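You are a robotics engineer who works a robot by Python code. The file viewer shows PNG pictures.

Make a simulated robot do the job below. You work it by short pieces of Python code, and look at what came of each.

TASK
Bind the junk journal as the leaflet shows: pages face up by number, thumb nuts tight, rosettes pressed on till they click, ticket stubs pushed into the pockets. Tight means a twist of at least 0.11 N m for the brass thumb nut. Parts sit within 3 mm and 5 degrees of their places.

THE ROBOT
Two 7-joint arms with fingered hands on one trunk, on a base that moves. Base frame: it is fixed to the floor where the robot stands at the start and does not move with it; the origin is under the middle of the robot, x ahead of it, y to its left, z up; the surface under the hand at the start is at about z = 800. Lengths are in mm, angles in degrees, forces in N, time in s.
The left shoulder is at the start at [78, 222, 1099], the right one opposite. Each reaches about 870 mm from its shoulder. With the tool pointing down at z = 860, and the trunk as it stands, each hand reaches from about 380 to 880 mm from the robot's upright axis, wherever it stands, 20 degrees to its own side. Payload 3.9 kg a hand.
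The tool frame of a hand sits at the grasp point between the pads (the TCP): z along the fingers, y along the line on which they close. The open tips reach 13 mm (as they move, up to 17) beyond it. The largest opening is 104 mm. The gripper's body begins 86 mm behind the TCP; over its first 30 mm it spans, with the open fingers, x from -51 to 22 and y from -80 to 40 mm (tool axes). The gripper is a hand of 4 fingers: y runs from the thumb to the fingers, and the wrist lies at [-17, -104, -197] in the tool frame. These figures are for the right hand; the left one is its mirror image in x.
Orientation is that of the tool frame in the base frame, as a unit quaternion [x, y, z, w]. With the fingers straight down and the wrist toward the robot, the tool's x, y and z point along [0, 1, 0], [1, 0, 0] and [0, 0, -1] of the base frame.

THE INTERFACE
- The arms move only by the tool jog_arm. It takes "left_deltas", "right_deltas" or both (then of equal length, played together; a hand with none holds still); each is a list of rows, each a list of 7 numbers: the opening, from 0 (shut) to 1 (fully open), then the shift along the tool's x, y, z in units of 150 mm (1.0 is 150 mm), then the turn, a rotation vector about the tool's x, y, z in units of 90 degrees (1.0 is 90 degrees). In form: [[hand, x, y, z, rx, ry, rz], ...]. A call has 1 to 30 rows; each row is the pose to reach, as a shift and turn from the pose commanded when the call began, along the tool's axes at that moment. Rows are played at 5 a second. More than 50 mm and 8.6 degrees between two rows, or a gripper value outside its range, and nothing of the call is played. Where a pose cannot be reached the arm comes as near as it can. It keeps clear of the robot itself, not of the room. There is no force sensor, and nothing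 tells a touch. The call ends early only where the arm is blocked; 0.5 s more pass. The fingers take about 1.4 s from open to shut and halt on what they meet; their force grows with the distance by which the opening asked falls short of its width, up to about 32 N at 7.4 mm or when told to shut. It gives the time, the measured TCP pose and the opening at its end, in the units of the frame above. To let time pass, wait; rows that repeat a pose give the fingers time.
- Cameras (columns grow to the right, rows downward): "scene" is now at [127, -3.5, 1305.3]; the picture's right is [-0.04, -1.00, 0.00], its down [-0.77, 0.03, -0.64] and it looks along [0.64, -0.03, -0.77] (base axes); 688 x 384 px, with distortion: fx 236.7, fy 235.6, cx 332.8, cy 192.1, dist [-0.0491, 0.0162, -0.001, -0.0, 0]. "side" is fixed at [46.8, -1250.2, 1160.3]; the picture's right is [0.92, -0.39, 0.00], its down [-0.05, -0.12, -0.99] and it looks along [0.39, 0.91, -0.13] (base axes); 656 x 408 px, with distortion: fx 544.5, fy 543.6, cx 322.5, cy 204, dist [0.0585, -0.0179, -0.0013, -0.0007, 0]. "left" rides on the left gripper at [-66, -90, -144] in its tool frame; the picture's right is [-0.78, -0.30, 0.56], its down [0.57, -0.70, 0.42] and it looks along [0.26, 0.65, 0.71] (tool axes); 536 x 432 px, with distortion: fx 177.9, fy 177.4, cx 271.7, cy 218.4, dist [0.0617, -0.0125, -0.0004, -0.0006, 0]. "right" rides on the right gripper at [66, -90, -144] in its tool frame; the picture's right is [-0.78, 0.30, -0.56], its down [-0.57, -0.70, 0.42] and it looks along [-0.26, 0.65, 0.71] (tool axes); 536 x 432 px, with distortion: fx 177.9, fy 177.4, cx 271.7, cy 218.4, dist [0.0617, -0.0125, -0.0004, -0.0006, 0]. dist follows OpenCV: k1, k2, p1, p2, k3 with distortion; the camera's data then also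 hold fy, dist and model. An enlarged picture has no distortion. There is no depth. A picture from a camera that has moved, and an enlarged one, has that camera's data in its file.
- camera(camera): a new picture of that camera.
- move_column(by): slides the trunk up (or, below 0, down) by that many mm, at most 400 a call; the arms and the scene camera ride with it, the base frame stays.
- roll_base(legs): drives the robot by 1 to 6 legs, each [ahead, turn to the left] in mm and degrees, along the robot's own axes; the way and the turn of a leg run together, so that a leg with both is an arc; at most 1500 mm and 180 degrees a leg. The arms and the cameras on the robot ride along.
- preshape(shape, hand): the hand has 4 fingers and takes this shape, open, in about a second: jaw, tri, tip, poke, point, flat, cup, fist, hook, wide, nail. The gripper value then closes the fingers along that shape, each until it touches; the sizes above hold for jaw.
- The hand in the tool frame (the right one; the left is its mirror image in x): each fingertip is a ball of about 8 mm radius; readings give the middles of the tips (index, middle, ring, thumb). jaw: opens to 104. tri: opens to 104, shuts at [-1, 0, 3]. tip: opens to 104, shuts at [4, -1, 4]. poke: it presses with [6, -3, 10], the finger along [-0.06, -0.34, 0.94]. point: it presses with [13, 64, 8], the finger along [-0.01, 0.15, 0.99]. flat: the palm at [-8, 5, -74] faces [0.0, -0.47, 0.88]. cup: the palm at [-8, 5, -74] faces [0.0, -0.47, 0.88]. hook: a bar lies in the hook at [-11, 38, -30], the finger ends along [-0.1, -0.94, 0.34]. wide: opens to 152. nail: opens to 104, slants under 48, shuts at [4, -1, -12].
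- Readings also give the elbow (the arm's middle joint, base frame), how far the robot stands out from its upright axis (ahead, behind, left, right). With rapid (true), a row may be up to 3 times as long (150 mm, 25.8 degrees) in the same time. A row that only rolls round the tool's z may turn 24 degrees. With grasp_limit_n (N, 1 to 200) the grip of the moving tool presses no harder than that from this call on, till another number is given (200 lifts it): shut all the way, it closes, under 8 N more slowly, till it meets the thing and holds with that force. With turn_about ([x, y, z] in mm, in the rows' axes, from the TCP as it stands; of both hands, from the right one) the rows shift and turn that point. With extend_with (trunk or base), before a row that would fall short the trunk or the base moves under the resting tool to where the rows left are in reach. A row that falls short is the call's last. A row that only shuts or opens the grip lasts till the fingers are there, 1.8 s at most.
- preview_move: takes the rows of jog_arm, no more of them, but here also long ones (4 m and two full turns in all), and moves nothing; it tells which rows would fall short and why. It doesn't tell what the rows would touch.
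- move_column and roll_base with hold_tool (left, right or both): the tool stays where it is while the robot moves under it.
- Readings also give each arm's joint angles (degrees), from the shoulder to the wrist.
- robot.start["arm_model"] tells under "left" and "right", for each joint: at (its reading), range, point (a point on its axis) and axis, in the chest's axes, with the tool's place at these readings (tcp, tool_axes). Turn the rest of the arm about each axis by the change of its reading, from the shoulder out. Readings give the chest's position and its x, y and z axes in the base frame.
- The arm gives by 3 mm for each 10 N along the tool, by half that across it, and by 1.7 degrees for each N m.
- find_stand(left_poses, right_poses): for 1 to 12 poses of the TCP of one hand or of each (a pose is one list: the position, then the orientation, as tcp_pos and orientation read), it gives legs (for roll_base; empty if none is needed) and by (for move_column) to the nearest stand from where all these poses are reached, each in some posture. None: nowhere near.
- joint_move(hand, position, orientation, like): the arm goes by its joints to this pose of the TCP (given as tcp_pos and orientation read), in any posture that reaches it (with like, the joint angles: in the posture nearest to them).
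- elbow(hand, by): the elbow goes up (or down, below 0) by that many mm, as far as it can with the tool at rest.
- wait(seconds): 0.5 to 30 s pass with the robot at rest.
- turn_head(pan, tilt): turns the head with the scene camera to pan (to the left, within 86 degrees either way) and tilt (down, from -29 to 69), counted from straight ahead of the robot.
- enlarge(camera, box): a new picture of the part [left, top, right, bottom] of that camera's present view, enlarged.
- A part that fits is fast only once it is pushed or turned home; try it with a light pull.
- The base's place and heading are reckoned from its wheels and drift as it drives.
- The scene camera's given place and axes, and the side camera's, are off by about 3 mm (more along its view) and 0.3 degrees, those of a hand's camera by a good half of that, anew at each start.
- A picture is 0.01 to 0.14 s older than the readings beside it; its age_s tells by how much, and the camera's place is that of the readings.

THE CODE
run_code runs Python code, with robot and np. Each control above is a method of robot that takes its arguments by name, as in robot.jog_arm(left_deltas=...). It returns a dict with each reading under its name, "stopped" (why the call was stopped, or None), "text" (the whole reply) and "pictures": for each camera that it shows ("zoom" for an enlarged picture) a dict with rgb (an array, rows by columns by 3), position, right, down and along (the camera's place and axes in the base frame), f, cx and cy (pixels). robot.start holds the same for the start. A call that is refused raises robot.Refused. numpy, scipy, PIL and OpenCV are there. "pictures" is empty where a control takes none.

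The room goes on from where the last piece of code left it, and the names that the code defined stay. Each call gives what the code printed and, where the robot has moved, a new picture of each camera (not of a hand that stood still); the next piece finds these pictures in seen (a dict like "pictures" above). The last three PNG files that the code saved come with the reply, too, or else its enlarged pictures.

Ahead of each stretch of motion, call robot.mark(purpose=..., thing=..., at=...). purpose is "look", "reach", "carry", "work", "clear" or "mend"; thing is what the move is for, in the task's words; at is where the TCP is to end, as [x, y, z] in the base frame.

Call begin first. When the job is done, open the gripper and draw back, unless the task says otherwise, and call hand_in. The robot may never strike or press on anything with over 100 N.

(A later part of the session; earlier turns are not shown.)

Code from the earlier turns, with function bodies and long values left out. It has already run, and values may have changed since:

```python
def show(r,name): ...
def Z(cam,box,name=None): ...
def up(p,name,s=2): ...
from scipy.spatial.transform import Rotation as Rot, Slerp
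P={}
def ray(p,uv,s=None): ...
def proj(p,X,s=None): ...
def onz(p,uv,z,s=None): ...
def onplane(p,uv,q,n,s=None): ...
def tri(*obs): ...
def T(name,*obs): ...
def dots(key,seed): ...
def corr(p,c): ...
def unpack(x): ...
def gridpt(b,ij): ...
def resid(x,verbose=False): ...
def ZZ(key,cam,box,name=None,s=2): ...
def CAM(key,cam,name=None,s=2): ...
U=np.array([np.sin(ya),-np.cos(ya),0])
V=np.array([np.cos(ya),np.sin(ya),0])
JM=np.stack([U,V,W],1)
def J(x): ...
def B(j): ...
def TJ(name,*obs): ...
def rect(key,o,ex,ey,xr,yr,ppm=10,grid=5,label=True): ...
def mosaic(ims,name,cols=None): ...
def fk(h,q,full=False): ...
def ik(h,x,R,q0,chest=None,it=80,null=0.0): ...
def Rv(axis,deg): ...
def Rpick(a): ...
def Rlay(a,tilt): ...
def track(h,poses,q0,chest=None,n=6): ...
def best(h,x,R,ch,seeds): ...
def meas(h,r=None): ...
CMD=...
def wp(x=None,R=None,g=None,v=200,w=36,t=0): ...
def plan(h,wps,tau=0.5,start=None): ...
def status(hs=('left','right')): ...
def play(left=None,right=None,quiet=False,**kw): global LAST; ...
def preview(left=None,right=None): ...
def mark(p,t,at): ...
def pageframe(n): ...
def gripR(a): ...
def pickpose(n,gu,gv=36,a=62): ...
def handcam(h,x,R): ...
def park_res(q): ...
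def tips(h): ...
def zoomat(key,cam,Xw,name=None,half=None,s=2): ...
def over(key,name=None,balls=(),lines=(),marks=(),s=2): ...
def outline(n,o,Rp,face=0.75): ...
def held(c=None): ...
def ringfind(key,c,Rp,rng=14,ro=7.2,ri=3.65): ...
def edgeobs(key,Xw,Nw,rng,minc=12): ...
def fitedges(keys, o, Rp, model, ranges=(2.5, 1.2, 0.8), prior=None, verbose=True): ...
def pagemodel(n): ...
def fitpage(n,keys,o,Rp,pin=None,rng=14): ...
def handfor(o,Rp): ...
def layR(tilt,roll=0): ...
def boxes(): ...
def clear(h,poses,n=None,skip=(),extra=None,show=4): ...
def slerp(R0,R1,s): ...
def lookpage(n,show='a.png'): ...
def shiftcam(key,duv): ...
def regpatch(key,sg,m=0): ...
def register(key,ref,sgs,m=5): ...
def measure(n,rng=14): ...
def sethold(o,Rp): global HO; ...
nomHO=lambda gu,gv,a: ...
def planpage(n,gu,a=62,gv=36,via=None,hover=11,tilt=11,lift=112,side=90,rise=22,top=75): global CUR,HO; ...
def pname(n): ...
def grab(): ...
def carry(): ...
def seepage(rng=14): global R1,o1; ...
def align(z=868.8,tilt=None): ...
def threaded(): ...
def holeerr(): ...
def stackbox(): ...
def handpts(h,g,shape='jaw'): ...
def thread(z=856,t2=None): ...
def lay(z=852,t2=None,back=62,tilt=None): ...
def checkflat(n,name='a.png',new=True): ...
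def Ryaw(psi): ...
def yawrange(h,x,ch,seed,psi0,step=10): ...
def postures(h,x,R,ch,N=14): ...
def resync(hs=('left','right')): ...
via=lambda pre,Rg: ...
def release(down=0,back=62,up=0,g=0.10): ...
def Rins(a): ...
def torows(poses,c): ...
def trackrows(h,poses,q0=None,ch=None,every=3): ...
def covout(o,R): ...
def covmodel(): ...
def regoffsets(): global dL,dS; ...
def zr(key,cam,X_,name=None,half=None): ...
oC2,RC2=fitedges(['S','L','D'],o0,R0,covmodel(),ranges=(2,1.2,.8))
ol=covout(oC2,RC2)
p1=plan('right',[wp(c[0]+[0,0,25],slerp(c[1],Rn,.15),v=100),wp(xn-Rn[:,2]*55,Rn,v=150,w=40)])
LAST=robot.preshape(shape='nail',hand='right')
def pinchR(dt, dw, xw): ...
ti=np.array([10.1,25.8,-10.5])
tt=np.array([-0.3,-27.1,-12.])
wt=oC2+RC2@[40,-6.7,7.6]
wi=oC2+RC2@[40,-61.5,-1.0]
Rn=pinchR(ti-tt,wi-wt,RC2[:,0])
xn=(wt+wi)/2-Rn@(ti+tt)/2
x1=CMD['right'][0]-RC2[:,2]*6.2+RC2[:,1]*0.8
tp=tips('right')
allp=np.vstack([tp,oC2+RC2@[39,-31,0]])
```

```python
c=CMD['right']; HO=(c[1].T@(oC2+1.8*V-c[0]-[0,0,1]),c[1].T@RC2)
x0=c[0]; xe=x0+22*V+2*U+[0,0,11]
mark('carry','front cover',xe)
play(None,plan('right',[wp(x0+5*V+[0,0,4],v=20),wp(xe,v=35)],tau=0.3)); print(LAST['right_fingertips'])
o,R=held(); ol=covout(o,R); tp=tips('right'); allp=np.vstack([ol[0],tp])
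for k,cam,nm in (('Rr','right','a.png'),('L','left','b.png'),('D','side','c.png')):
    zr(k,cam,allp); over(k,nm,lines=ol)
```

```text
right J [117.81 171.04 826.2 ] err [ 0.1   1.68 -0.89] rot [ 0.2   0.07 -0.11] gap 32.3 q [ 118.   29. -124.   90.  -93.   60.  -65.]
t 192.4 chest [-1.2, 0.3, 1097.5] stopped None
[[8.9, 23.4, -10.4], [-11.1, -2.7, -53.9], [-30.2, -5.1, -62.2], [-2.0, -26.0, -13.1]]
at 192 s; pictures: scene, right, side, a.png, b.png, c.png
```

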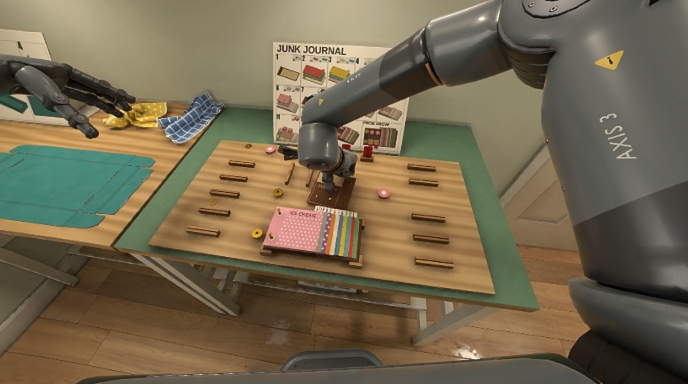

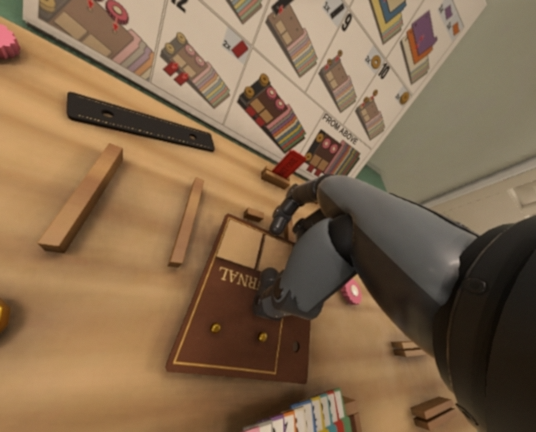

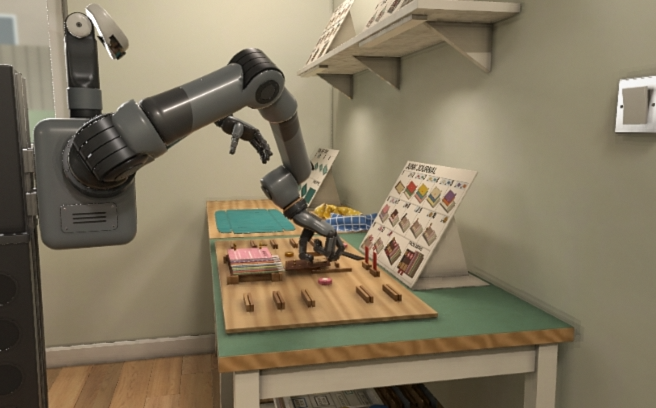

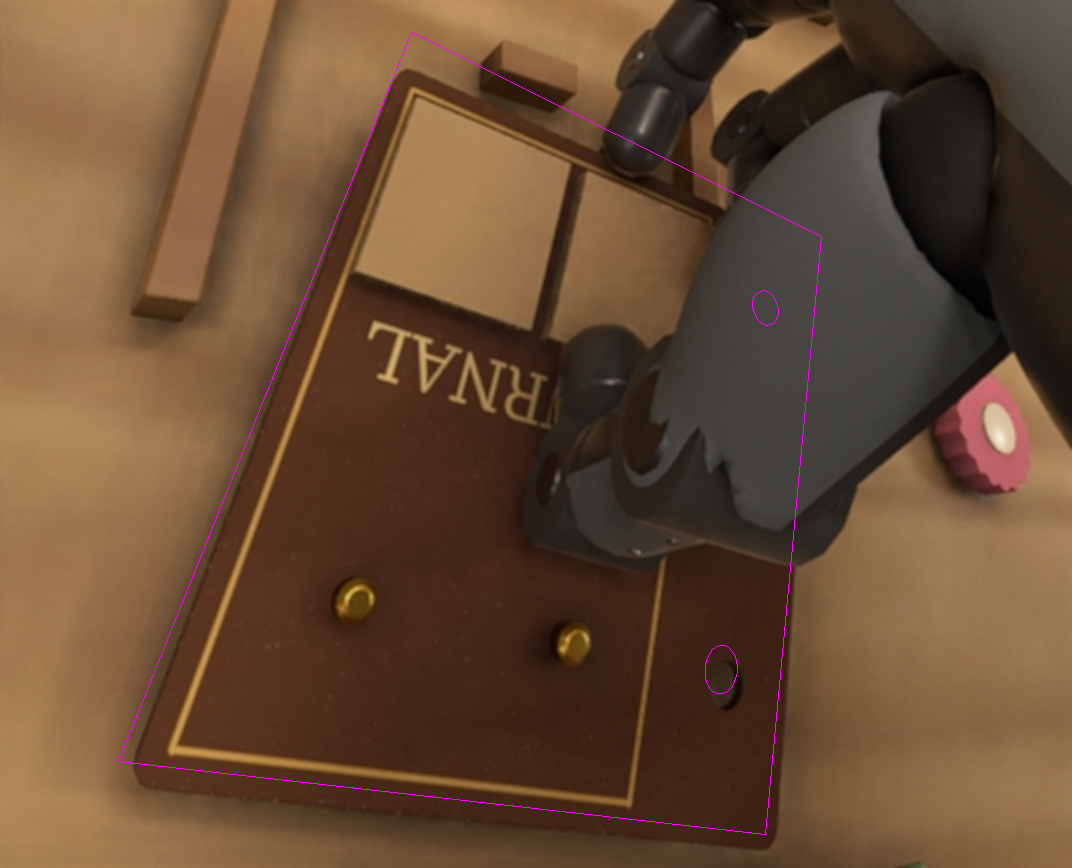

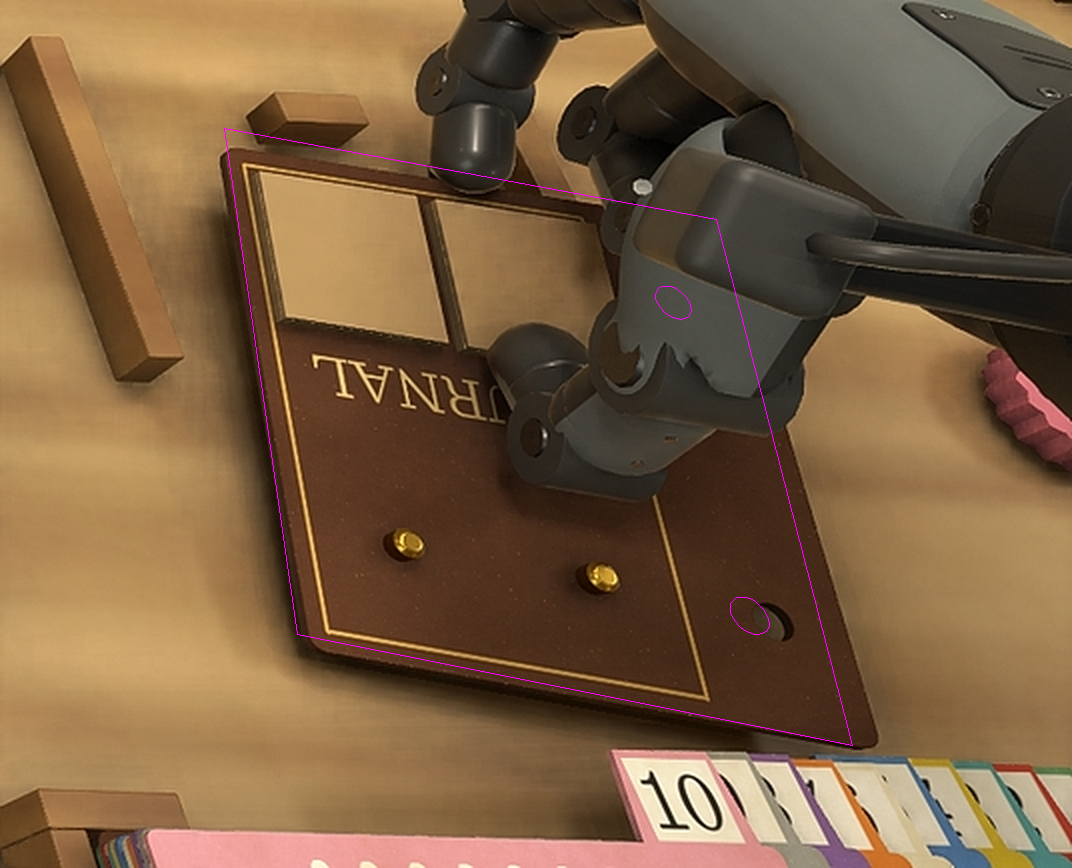

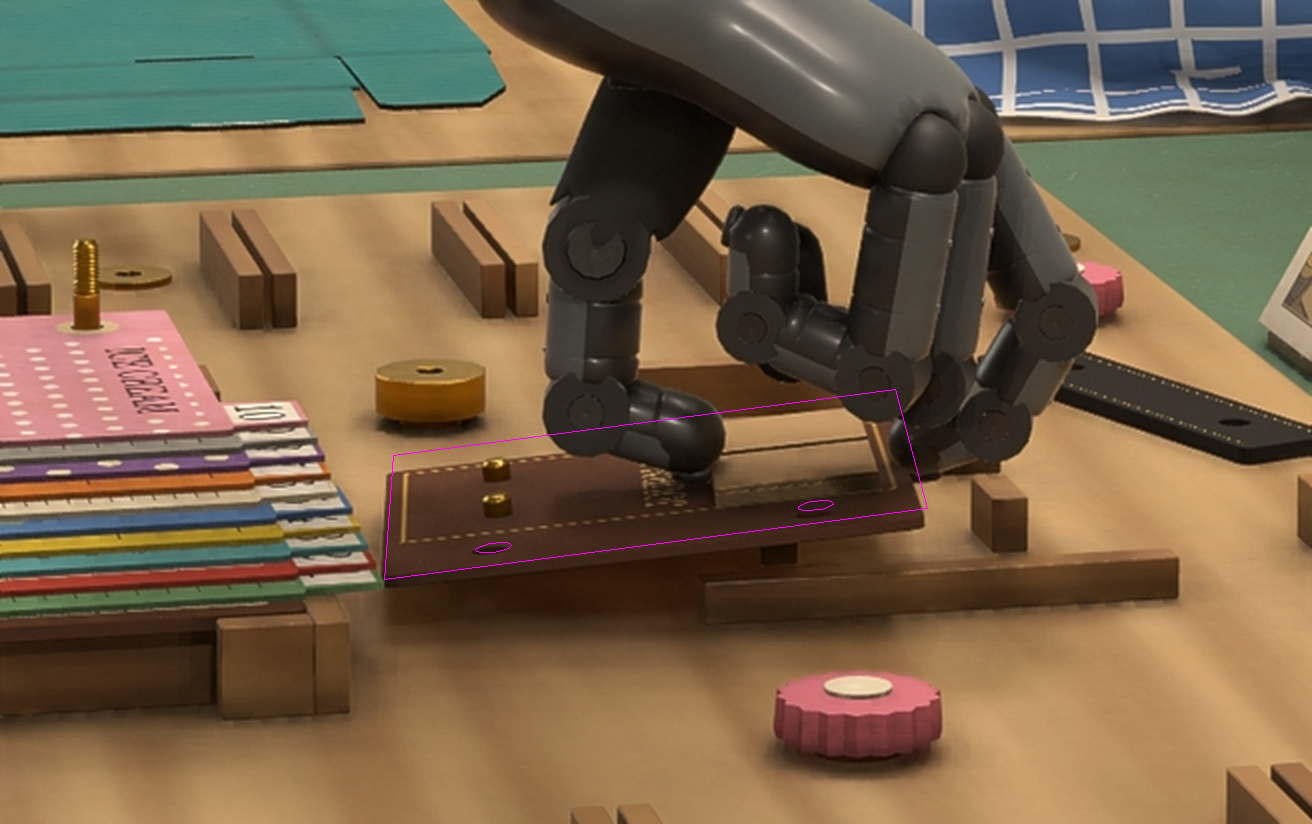

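```python
import inspect
o,R=held(); print(J(o), np.degrees(Rot.from_matrix(JM.T@R).as_rotvec()))
CAM('sc','scene'); CAM('ri','right'); CAM('le','left')
over('sc','a.png',lines=covout(o,R)); over('ri','b.png',lines=covout(o,R)); over('le','c.png',lines=covout(o,R))
status()
```

```text
[146.83 133.37 831.25] [ -1.06 -10.4  170.13]
left J [-268.27   35.18 1084.9 ] err [0.3  0.57 0.1 ] rot [-0.14  0.2  -0.03] gap 103.8 q [  10.   75.   24.   91.  -80.   86. -154.]
right J [117.81 171.04 826.2 ] err [ 0.1   1.68 -0.89] rot [ 0.2   0.07 -0.11] gap 32.3 q [ 118.   29. -124.   90.  -93.   60.  -65.]
t 192.4 chest [-1.2, 0.3, 1097.5] stopped None
at 192 s; pictures: a.png, b.png, c.png
```

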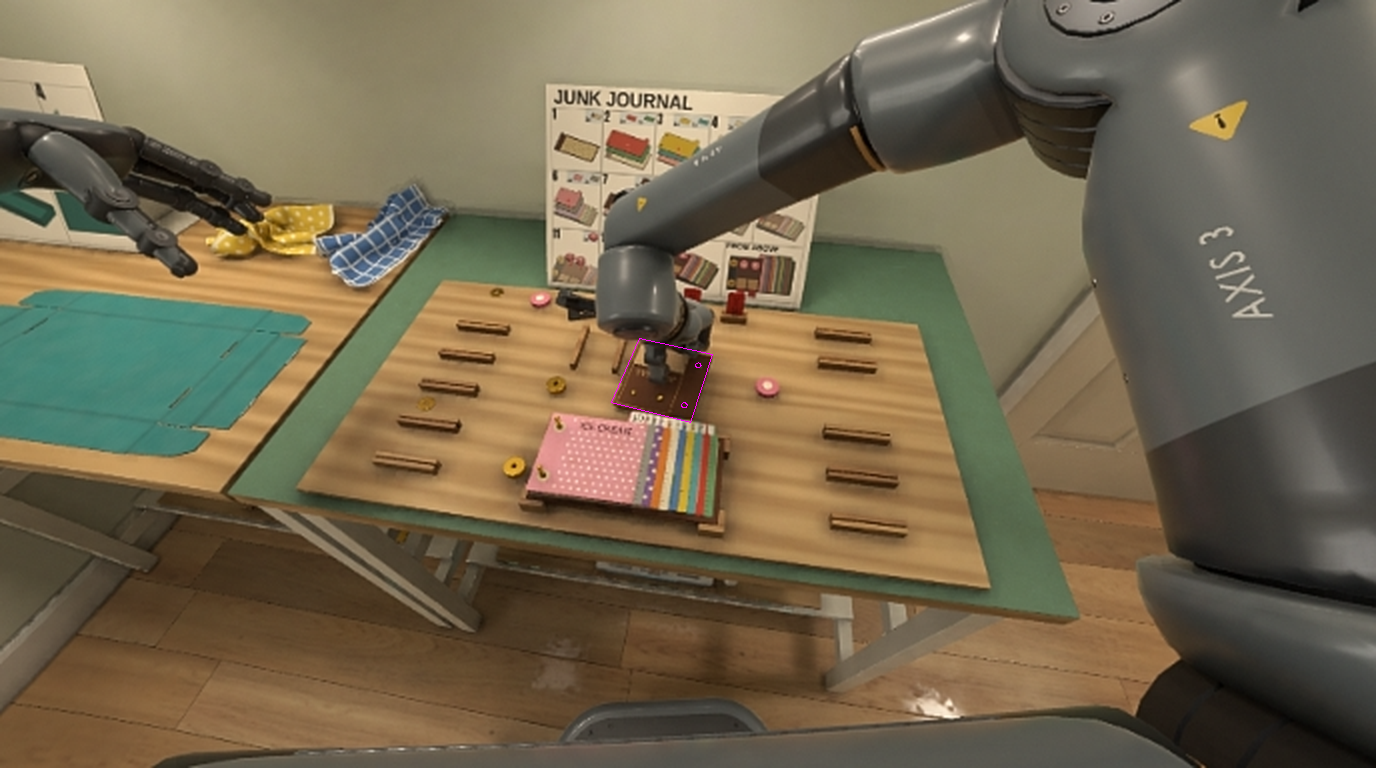

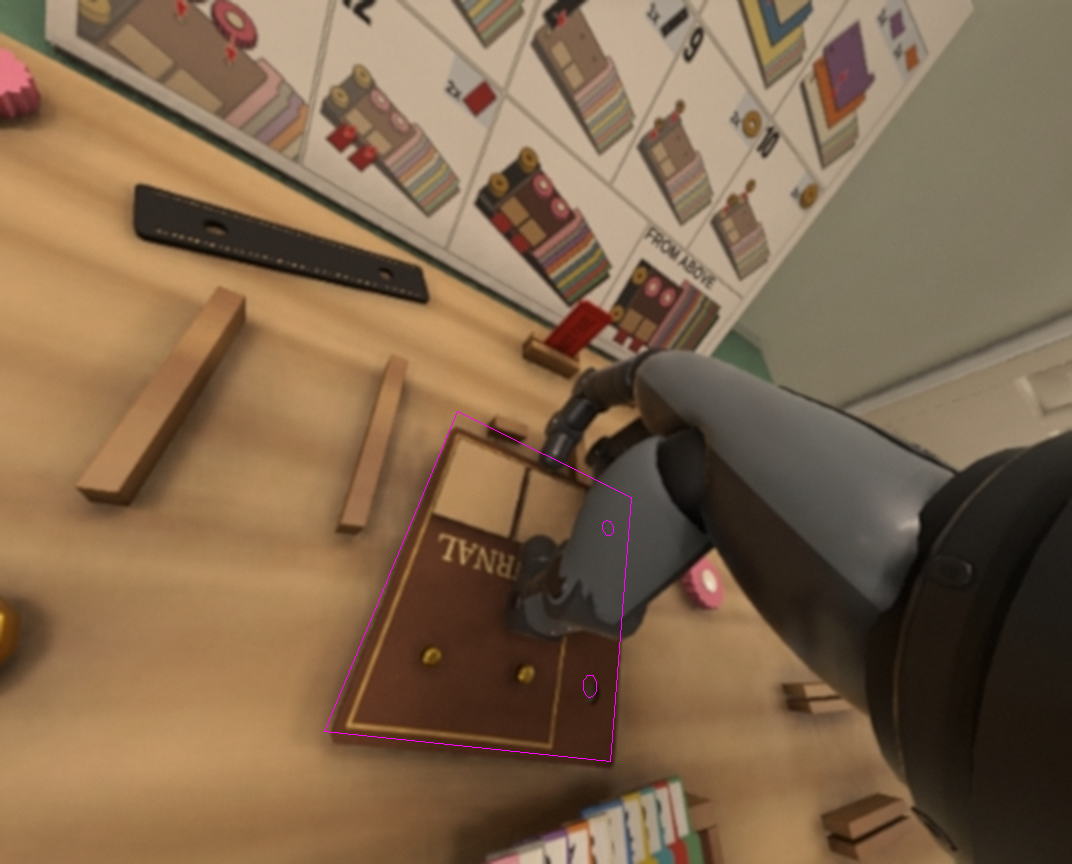

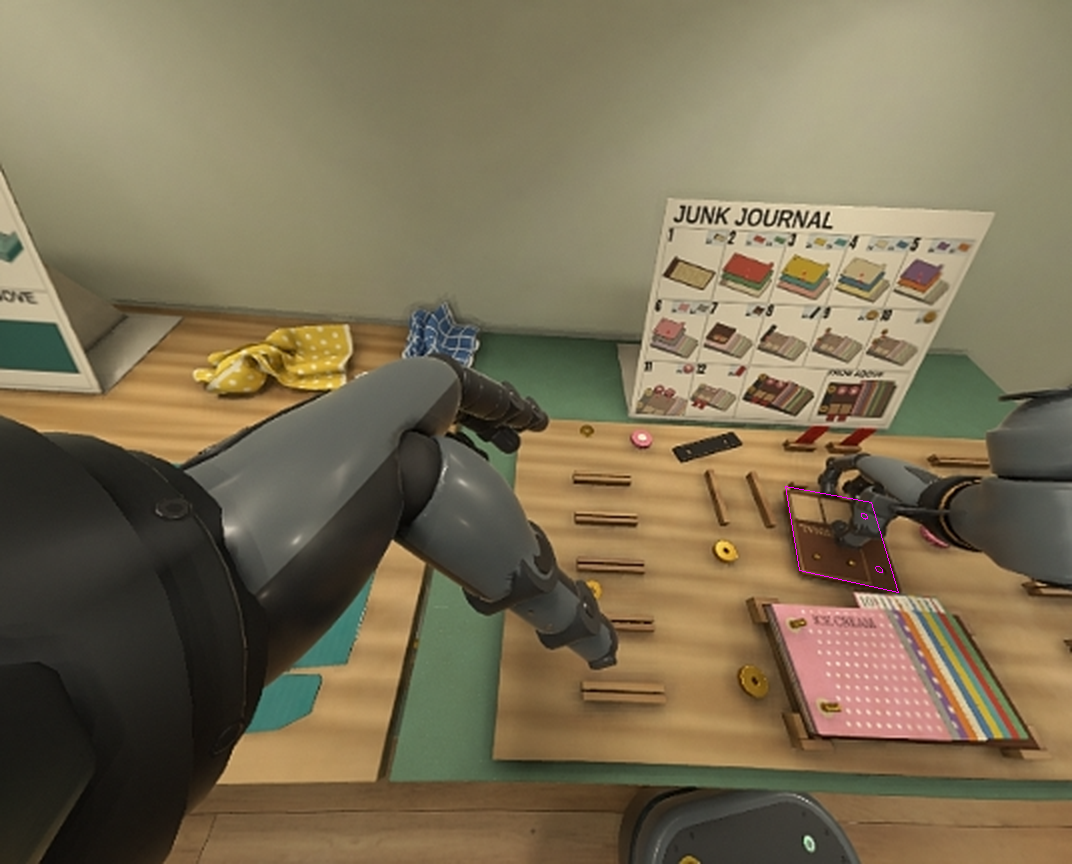

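```python
o,R=held()
corn=o+np.array([[-14,-55,0],[91.7,-55,0],[91.7,55,0],[-14,55,0]])@R.T
regoffsets()
zr('cS','scene',corn); zr('cL','left',corn); zoomat('cR','right',corn); zoomat('cD','side',corn)
for k in ['cS','cL','cR','cD']: print(k,P[k]['rgb'].shape,P[k]['f'])
o1,R1=fitedges(['cS','cL','cR'],o+np.array([0,0,-2.5]),R,covmodel(),ranges=(4,3,2,1.2,0.8))
print(J(o1), np.degrees(Rot.from_matrix(JM.T@R1).as_rotvec()), JM.T@R1)
ims=[over(k,None,lines=covout(o1,R1),s=1) for k in ['cS','cL','cR','cD']]
over('cS','a.png',lines=covout(o1,R1)); over('cR','b.png',lines=covout(o1,R1)); over('cD','c.png',lines=covout(o1,R1))
```

```text
reg S0 [[-0.38, -0.35, 0.87]]
 reg L0 [[0.98, -1.38, 0.82], [0.8, -1.33, 0.48]]
cS (382, 688, 3) 1400.8
cL (434, 536, 3) 1095.8
cR (434, 536, 3) 422.5
cD (412, 656, 3) 3250.2
 fit [('cS', 117, 0.09), ('cL', 120, 0.09), ('cR', 50, 0.1)]
[148.58 132.88 829.82] [ -4.04  -7.76 170.82] [[-0.99 -0.15 -0.05]
 [ 0.16 -0.98 -0.09]
 [-0.04 -0.09  0.99]]
at 192 s; pictures: a.png, b.png, c.png
```

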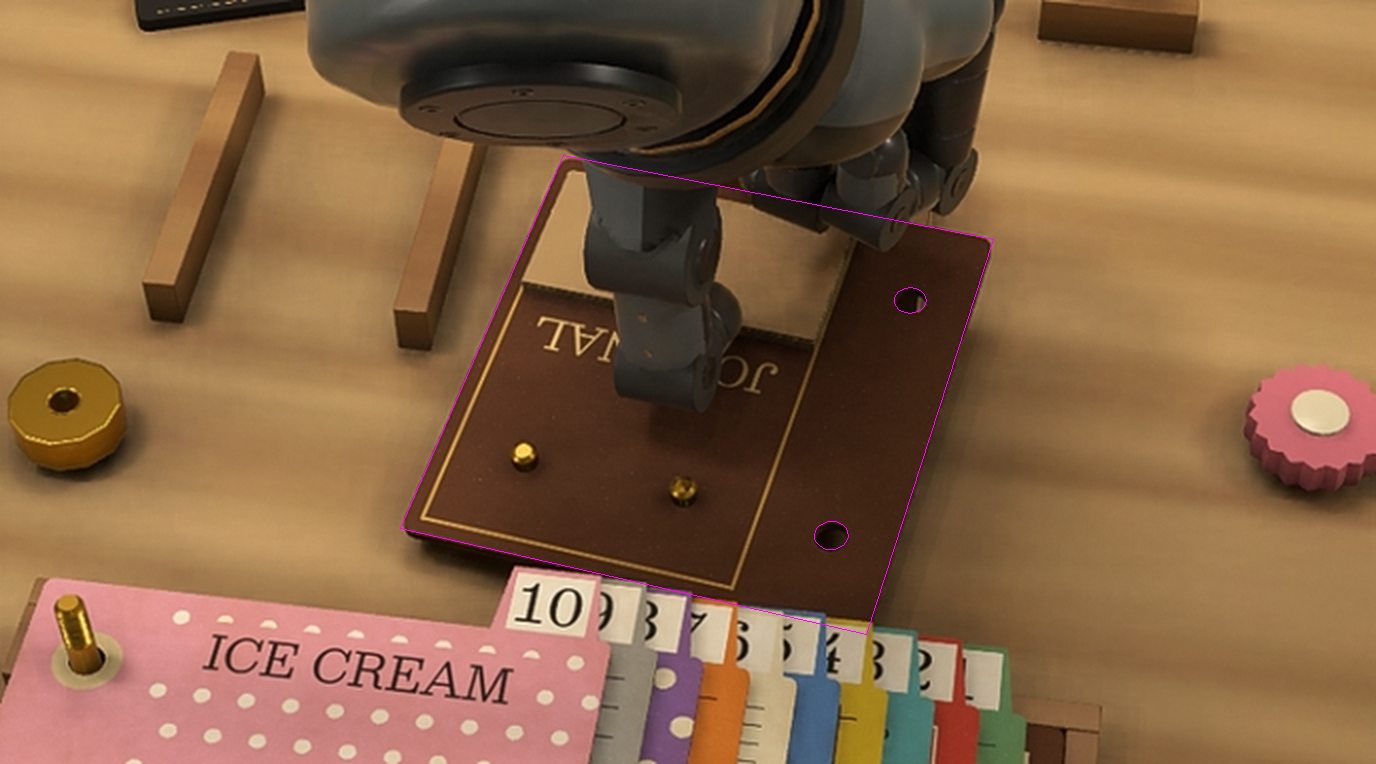

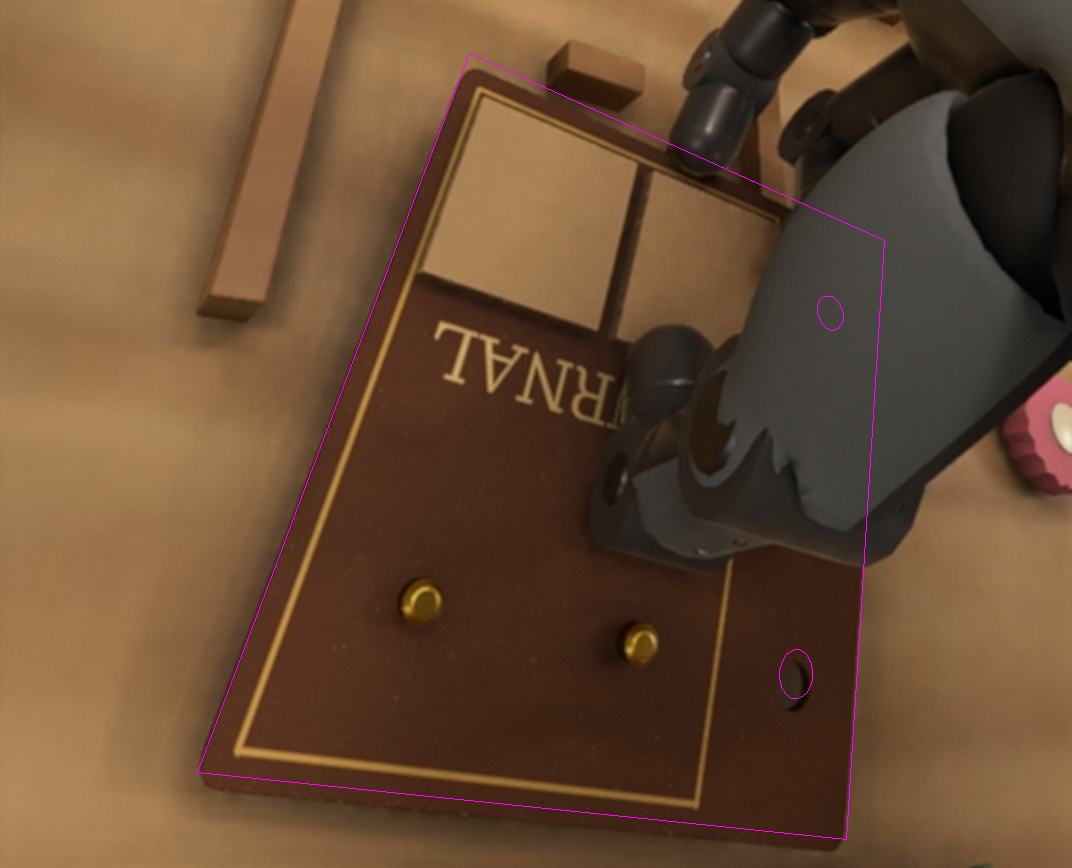

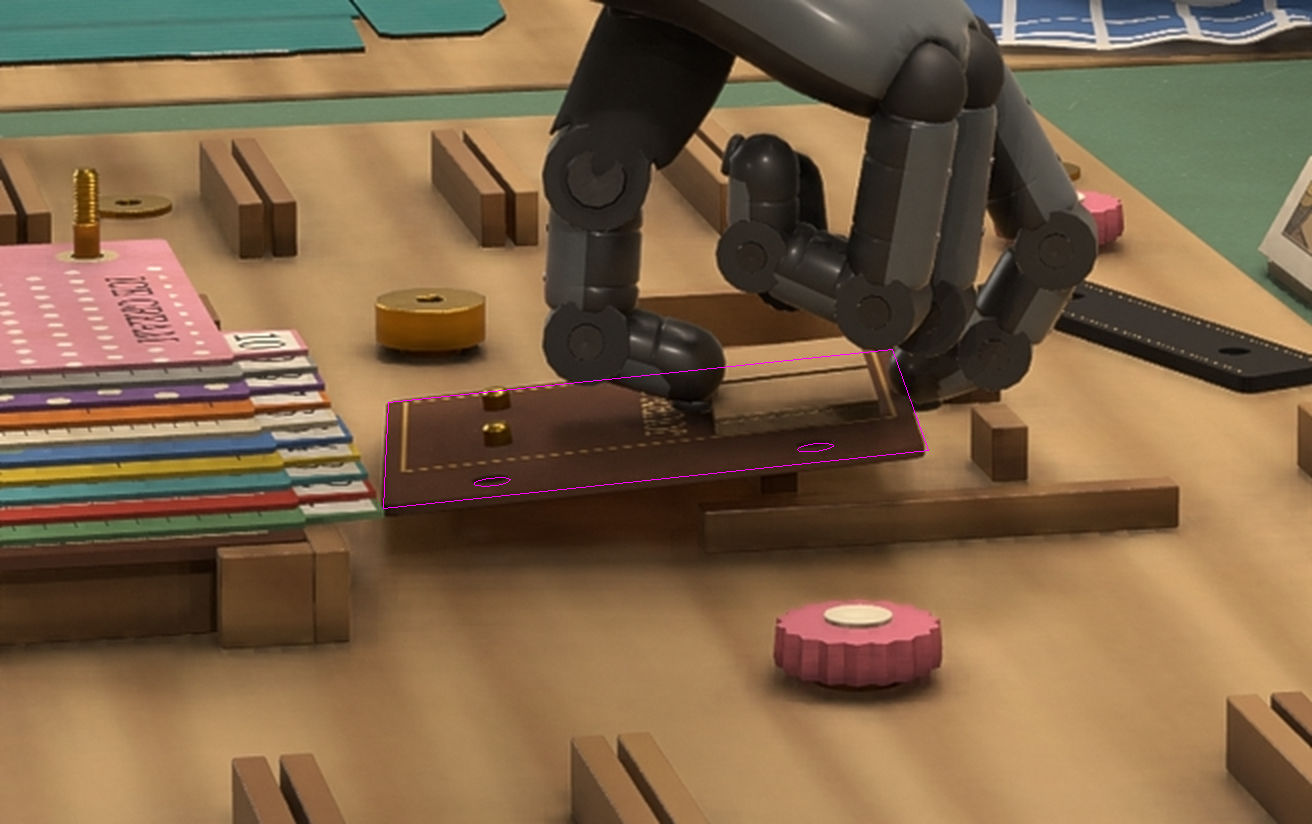

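```python
o1,R1=fitedges(['cS','cL','cD'],o1,R1,covmodel(),ranges=(1.5,1.0,0.8))
print(J(o1), np.degrees(Rot.from_matrix(JM.T@R1).as_rotvec()))
sethold(o1,R1)
print('tips in cover frame',(tips('right')-o1)@R1)
```

```text
 fit [('cS', 118, 0.09), ('cL', 123, 0.08), ('cD', 46, 0.1)]
[148.48 132.66 830.06] [ -4.18  -7.63 170.77]
tips in cover frame [[ 40.12 -58.26   2.76]
 [ 24.26 -32.87  48.33]
 [  5.75 -27.42  56.53]
 [ 39.32  -8.16  10.22]]
at 192 s; pictures: none, as the robot has not moved
```

```python
for nm,a,b in (('ring mid',(962,175),(873,312)),('ring dist',(897,217),(750,256))):
    x,e=tri((P['cS'],a),(P['cD'],b)); print(nm,(x-o1)@R1,e)
xh,Rh=handfor(B([0,0,848]),JM); print('hand at seat',J(xh),np.degrees(np.arctan2(Rh[1,1],Rh[0,1])),'z axis J',JM.T@Rh[:,2])
c=CMD['right']
def covpose(o,yaw,lev):
    # yaw about vertical from present; lev 0..1 levels the cover
    Rl=Rv([0,0,1],170.2)@JM
    return o,Rv([0,0,1],yaw)@slerp(R1,Rl,lev)
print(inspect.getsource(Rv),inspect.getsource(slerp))
print(np.degrees(np.arctan2((JM.T@R1)[1,0],(JM.T@R1)[0,0])))
```

```text
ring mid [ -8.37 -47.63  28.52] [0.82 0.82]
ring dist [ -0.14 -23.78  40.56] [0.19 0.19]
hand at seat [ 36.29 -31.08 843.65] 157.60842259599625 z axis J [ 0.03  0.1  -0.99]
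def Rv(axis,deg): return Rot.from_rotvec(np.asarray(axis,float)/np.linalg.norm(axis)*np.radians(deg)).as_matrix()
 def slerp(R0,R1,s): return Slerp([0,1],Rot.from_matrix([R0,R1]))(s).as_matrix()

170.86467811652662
at 192 s; pictures: none, as the robot has not moved
```

```python
c=CMD['right']; x0,R0=c[0].copy(),c[1].copy()
xH,RH=handfor(B([0,0,876]),JM)
Rlev=Rv([0,0,1],170.86)@RH
def RR(s): return Rv([0,0,1],-170.86*s)@slerp(R0,Rlev,min(1,s*2))
xa=x0+JM@np.array([0,8,32]); xb=x0+JM@np.array([-4,0,66]); xe=xH+np.array([0,0,14])
wps=[wp(xa,RR(0),v=50),wp(xb,RR(0.1),v=70,w=32)]
for s in np.linspace(0.1,0.92,7)[1:]:
    wps.append(wp(xb+(xe-xb)*(s-0.1)/0.82,RR(s),w=36))
wps.append(wp(xH,RH,v=30,w=24))
pl=plan('right',wps,0.6)
for p_ in pl[::2]:
    o,R=held(p_); cc=J(o+np.array([[-14,-55,-3],[91.7,-55,-3],[91.7,55,-3],[-14,55,-3]])@R.T) if False else np.array([J(o+R@np.array(k)) for k in [[-14,-55,-3],[91.7,-55,-3],[91.7,55,-3],[-14,55,-3]]])
    print(J(p_[0]).round(0),'zmin',cc[:,2].min().round(0),'V',cc[:,1].min().round(0),cc[:,1].max().round(0))
r=preview(right=pl)
```

```text
[118. 170. 829.] zmin 820.0 V 77.0 202.0
[118. 173. 841.] zmin 832.0 V 80.0 205.0
[117. 175. 862.] zmin 853.0 V 81.0 210.0
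[114. 170. 884.] zmin 877.0 V 71.0 213.0
[108. 155. 893.] zmin 887.0 V 56.0 207.0
[100. 135. 892.] zmin 888.0 V 41.0 193.0
[ 93. 115. 891.] zmin 889.0 V 32.0 175.0
[ 85.  95. 890.] zmin 890.0 V 28.0 154.0
[ 77.  75. 890.] zmin 890.0 V 24.0 134.0
[ 69.  55. 889.] zmin 890.0 V -0.0 132.0
[ 62.  35. 888.] zmin 889.0 V -21.0 126.0
[ 54.  14. 887.] zmin 889.0 V -38.0 114.0
[ 46.  -6. 887.] zmin 888.0 V -52.0 97.0
[ 39. -24. 885.] zmin 886.0 V -62.0 75.0
[ 36. -31. 879.] zmin 880.0 V -61.0 61.0
[ 36. -31. 872.] zmin 874.0 V -56.0 56.0
32 rows: every row is in reach
right fingertips at the last pose, as now bent (base frame): [[357.0, 88.0, 880.0], [385.0, 98.0, 925.0], [393.0, 116.0, 933.0], [406.0, 78.0, 887.0]]
at 192 s; pictures: scene, side
```

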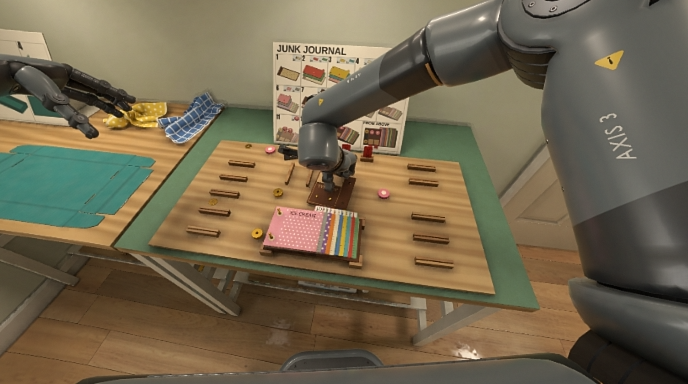

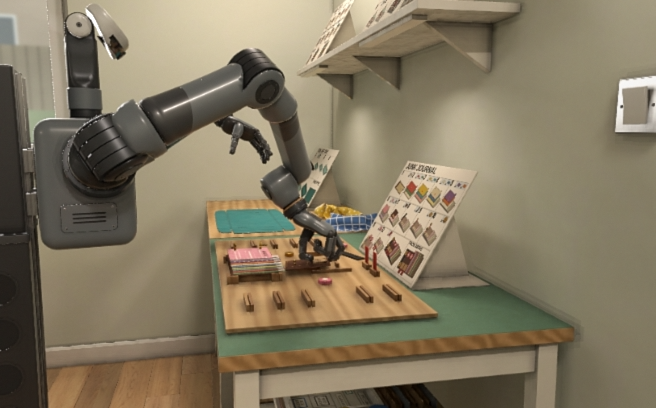

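```python
for w_ in wps[2:-1]: w_['w']=39.5
pl=plan('right',wps,0.6); print(len(pl))
mark('carry','front cover',xH)
play(right=pl)
o,R=held()
corn=o+np.array([[-14,-55,0],[91.7,-55,0],[91.7,55,0],[-14,55,0]])@R.T
regoffsets()
zr('cS','scene',corn); zr('cL','left',corn); zoomat('cD','side',corn)
print('tips',LAST['right_fingertips'])
over('cS','a.png',lines=covout(o,R)); over('cL','b.png',lines=covout(o,R)); over('cD','c.png',lines=covout(o,R))
```

```text
30
right J [ 36.2  -28.19 872.1 ] err [-0.1   2.89  0.45] rot [ 0.04  0.12 -0.02] gap 31.6 q [ 115.   28. -119.   90.  -19.   62.   66.]
t 198.6 chest [-1.2, 0.1, 1097.8] stopped None
 reg S0 [[-0.51, -0.47, 0.68]]
 reg L0 [[0.93, -1.34, 0.78], [0.79, -1.24, 0.47]]
tips [[9.2, 23.2, -10.2], [-11.4, -4.4, -51.8], [-30.1, -6.4, -59.9], [1.5, -25.0, -12.9]]
at 199 s; pictures: scene, right, side, a.png, b.png, c.png
```

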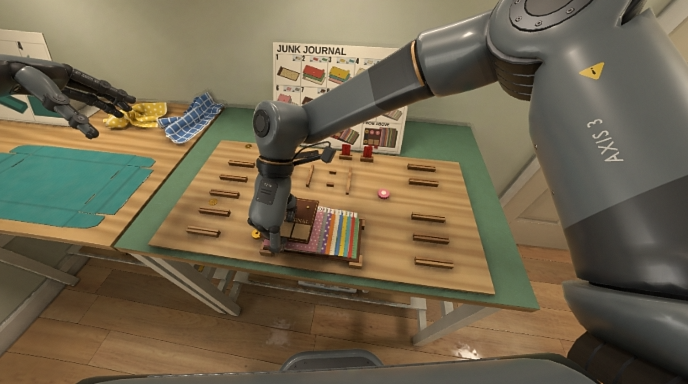

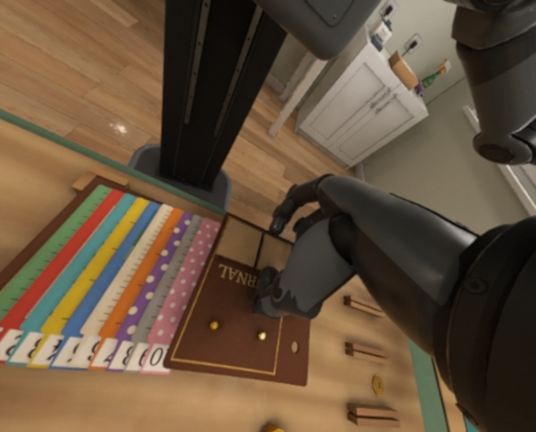

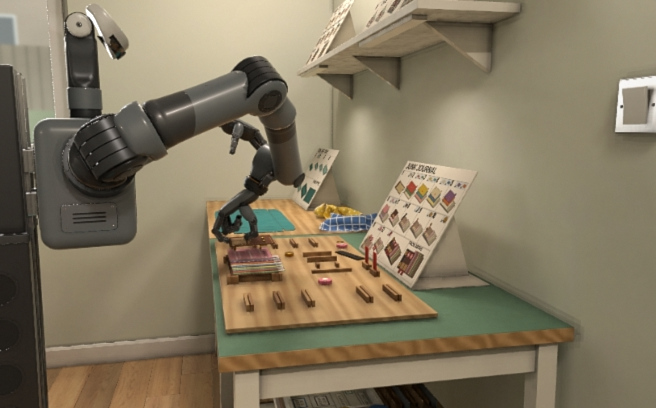

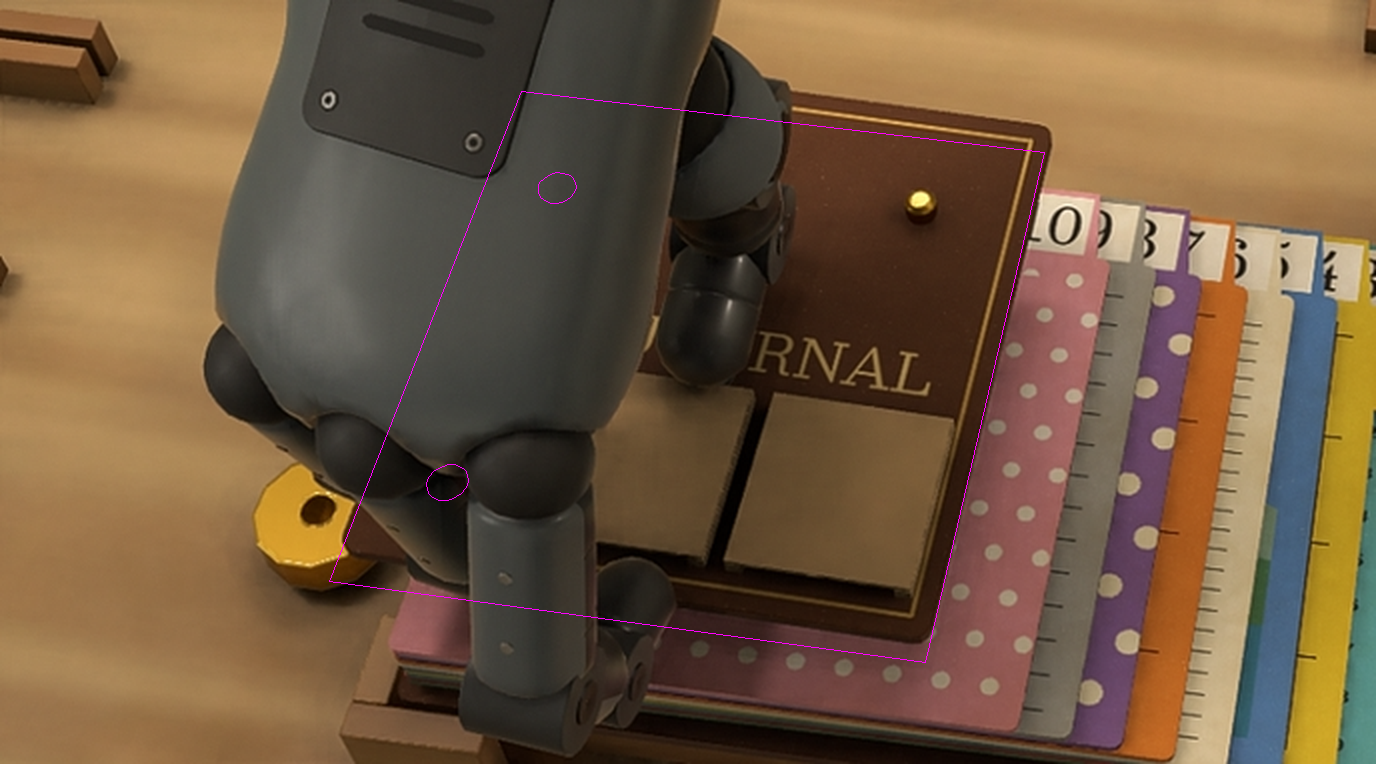

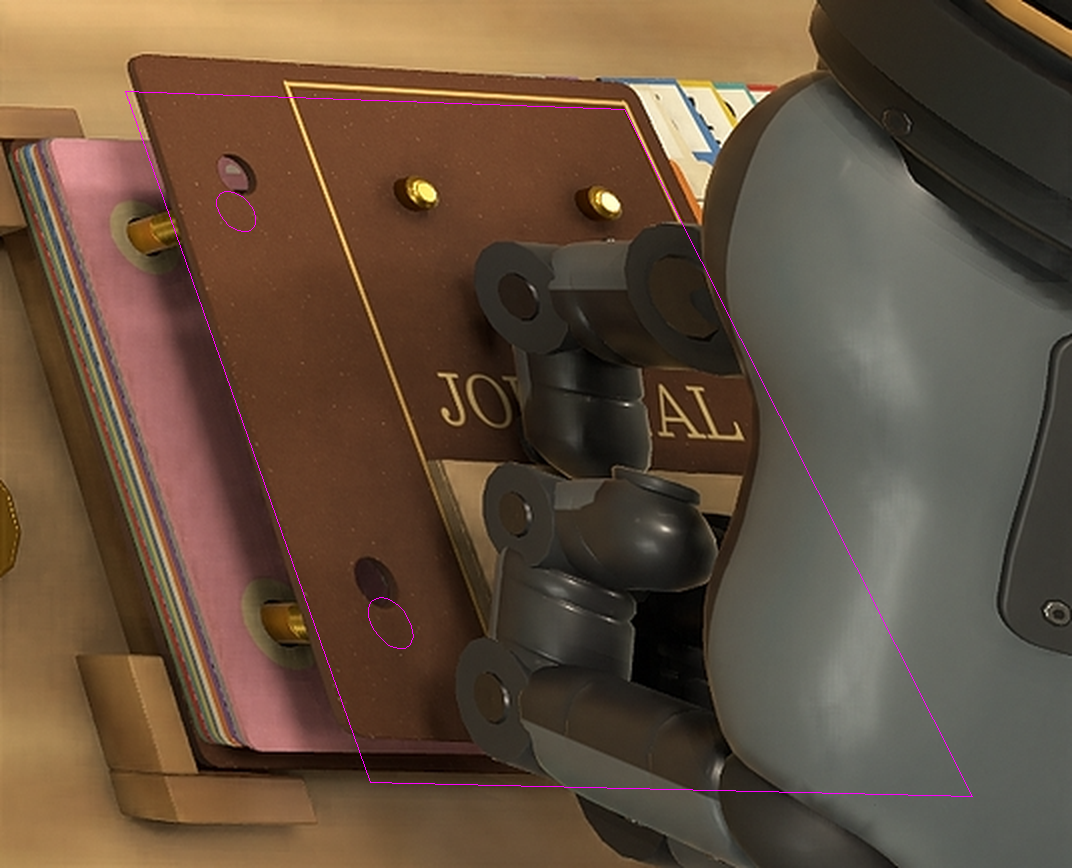

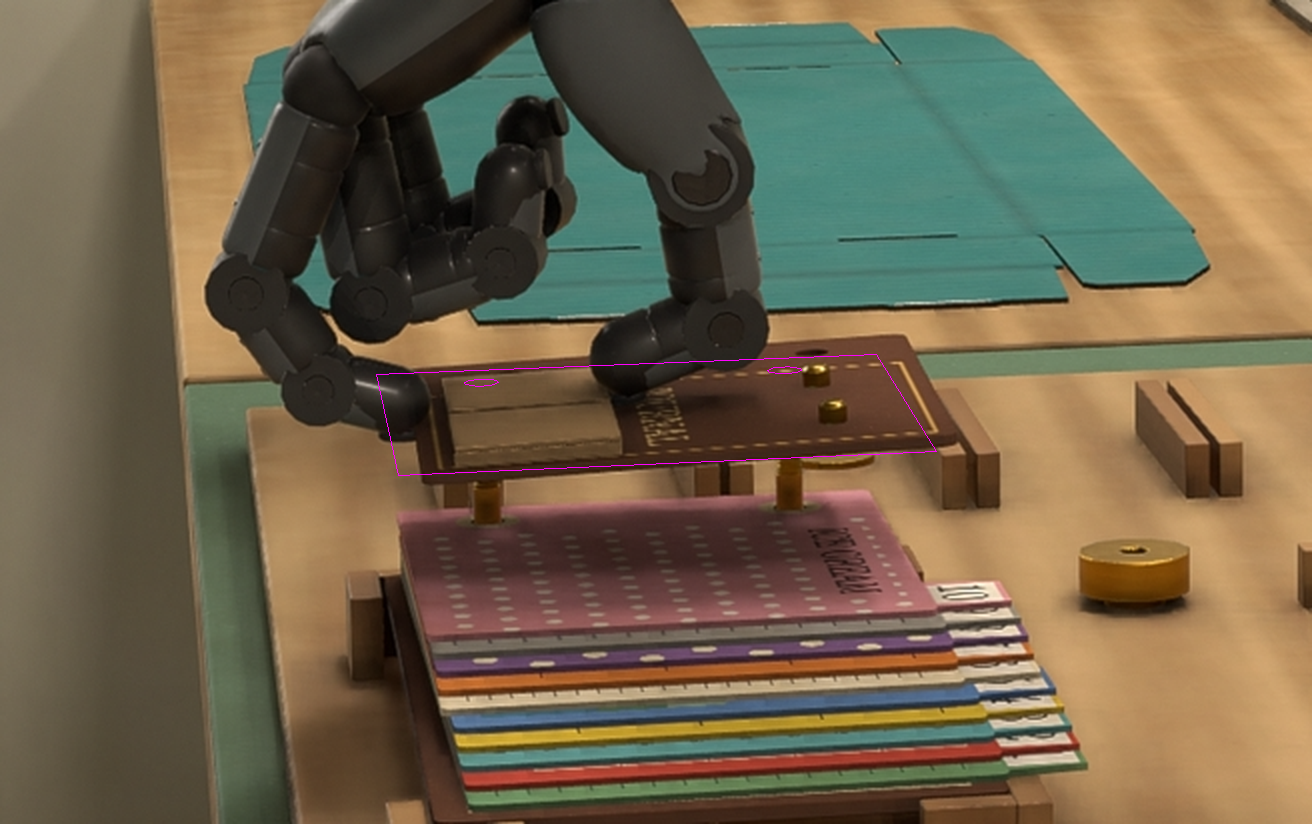

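```python
def rep(o,R):
    print('o',J(o),'rot',np.degrees(Rot.from_matrix(JM.T@R).as_rotvec()).round(2),'holeN',J(o-33*R[:,1]),'holeF',J(o+33*R[:,1]))
o,R=held(); o=o+JM@np.array([0,6.5,1.5])
o1,R1=fitedges(['cS','cL','cD'],o,R,covmodel(),ranges=(3,2,1.2,0.8)); rep(o1,R1)
o2,R2=fitedges(['cS','cL'],o1,R1,covmodel(),ranges=(1.2,0.8)); rep(o2,R2)
pl_=[np.array([B([0,s,845]),B([0,s,864.8])]) for s in (-33,33)]
over('cS','a.png',lines=covout(o1,R1)); over('cL','b.png',lines=covout(o1,R1)+pl_); over('cD','c.png',lines=covout(o1,R1)+pl_)
```

```text
fit [('cS', 88, 0.11), ('cL', 100, 0.11), ('cD', 66, 0.1)]
o [  0.72   6.37 877.45] rot [ 1.29 -0.24 -1.23] holeN [  0.02 -26.62 876.7 ] holeF [  1.43  39.35 878.2 ]
 fit [('cS', 87, 0.14), ('cL', 103, 0.11)]
o [  0.63   6.18 877.41] rot [ 1.73 -0.24 -1.12] holeN [ -0.01 -26.8  876.42] holeF [  1.27  39.16 878.41]
at 199 s; pictures: a.png, b.png, c.png
```

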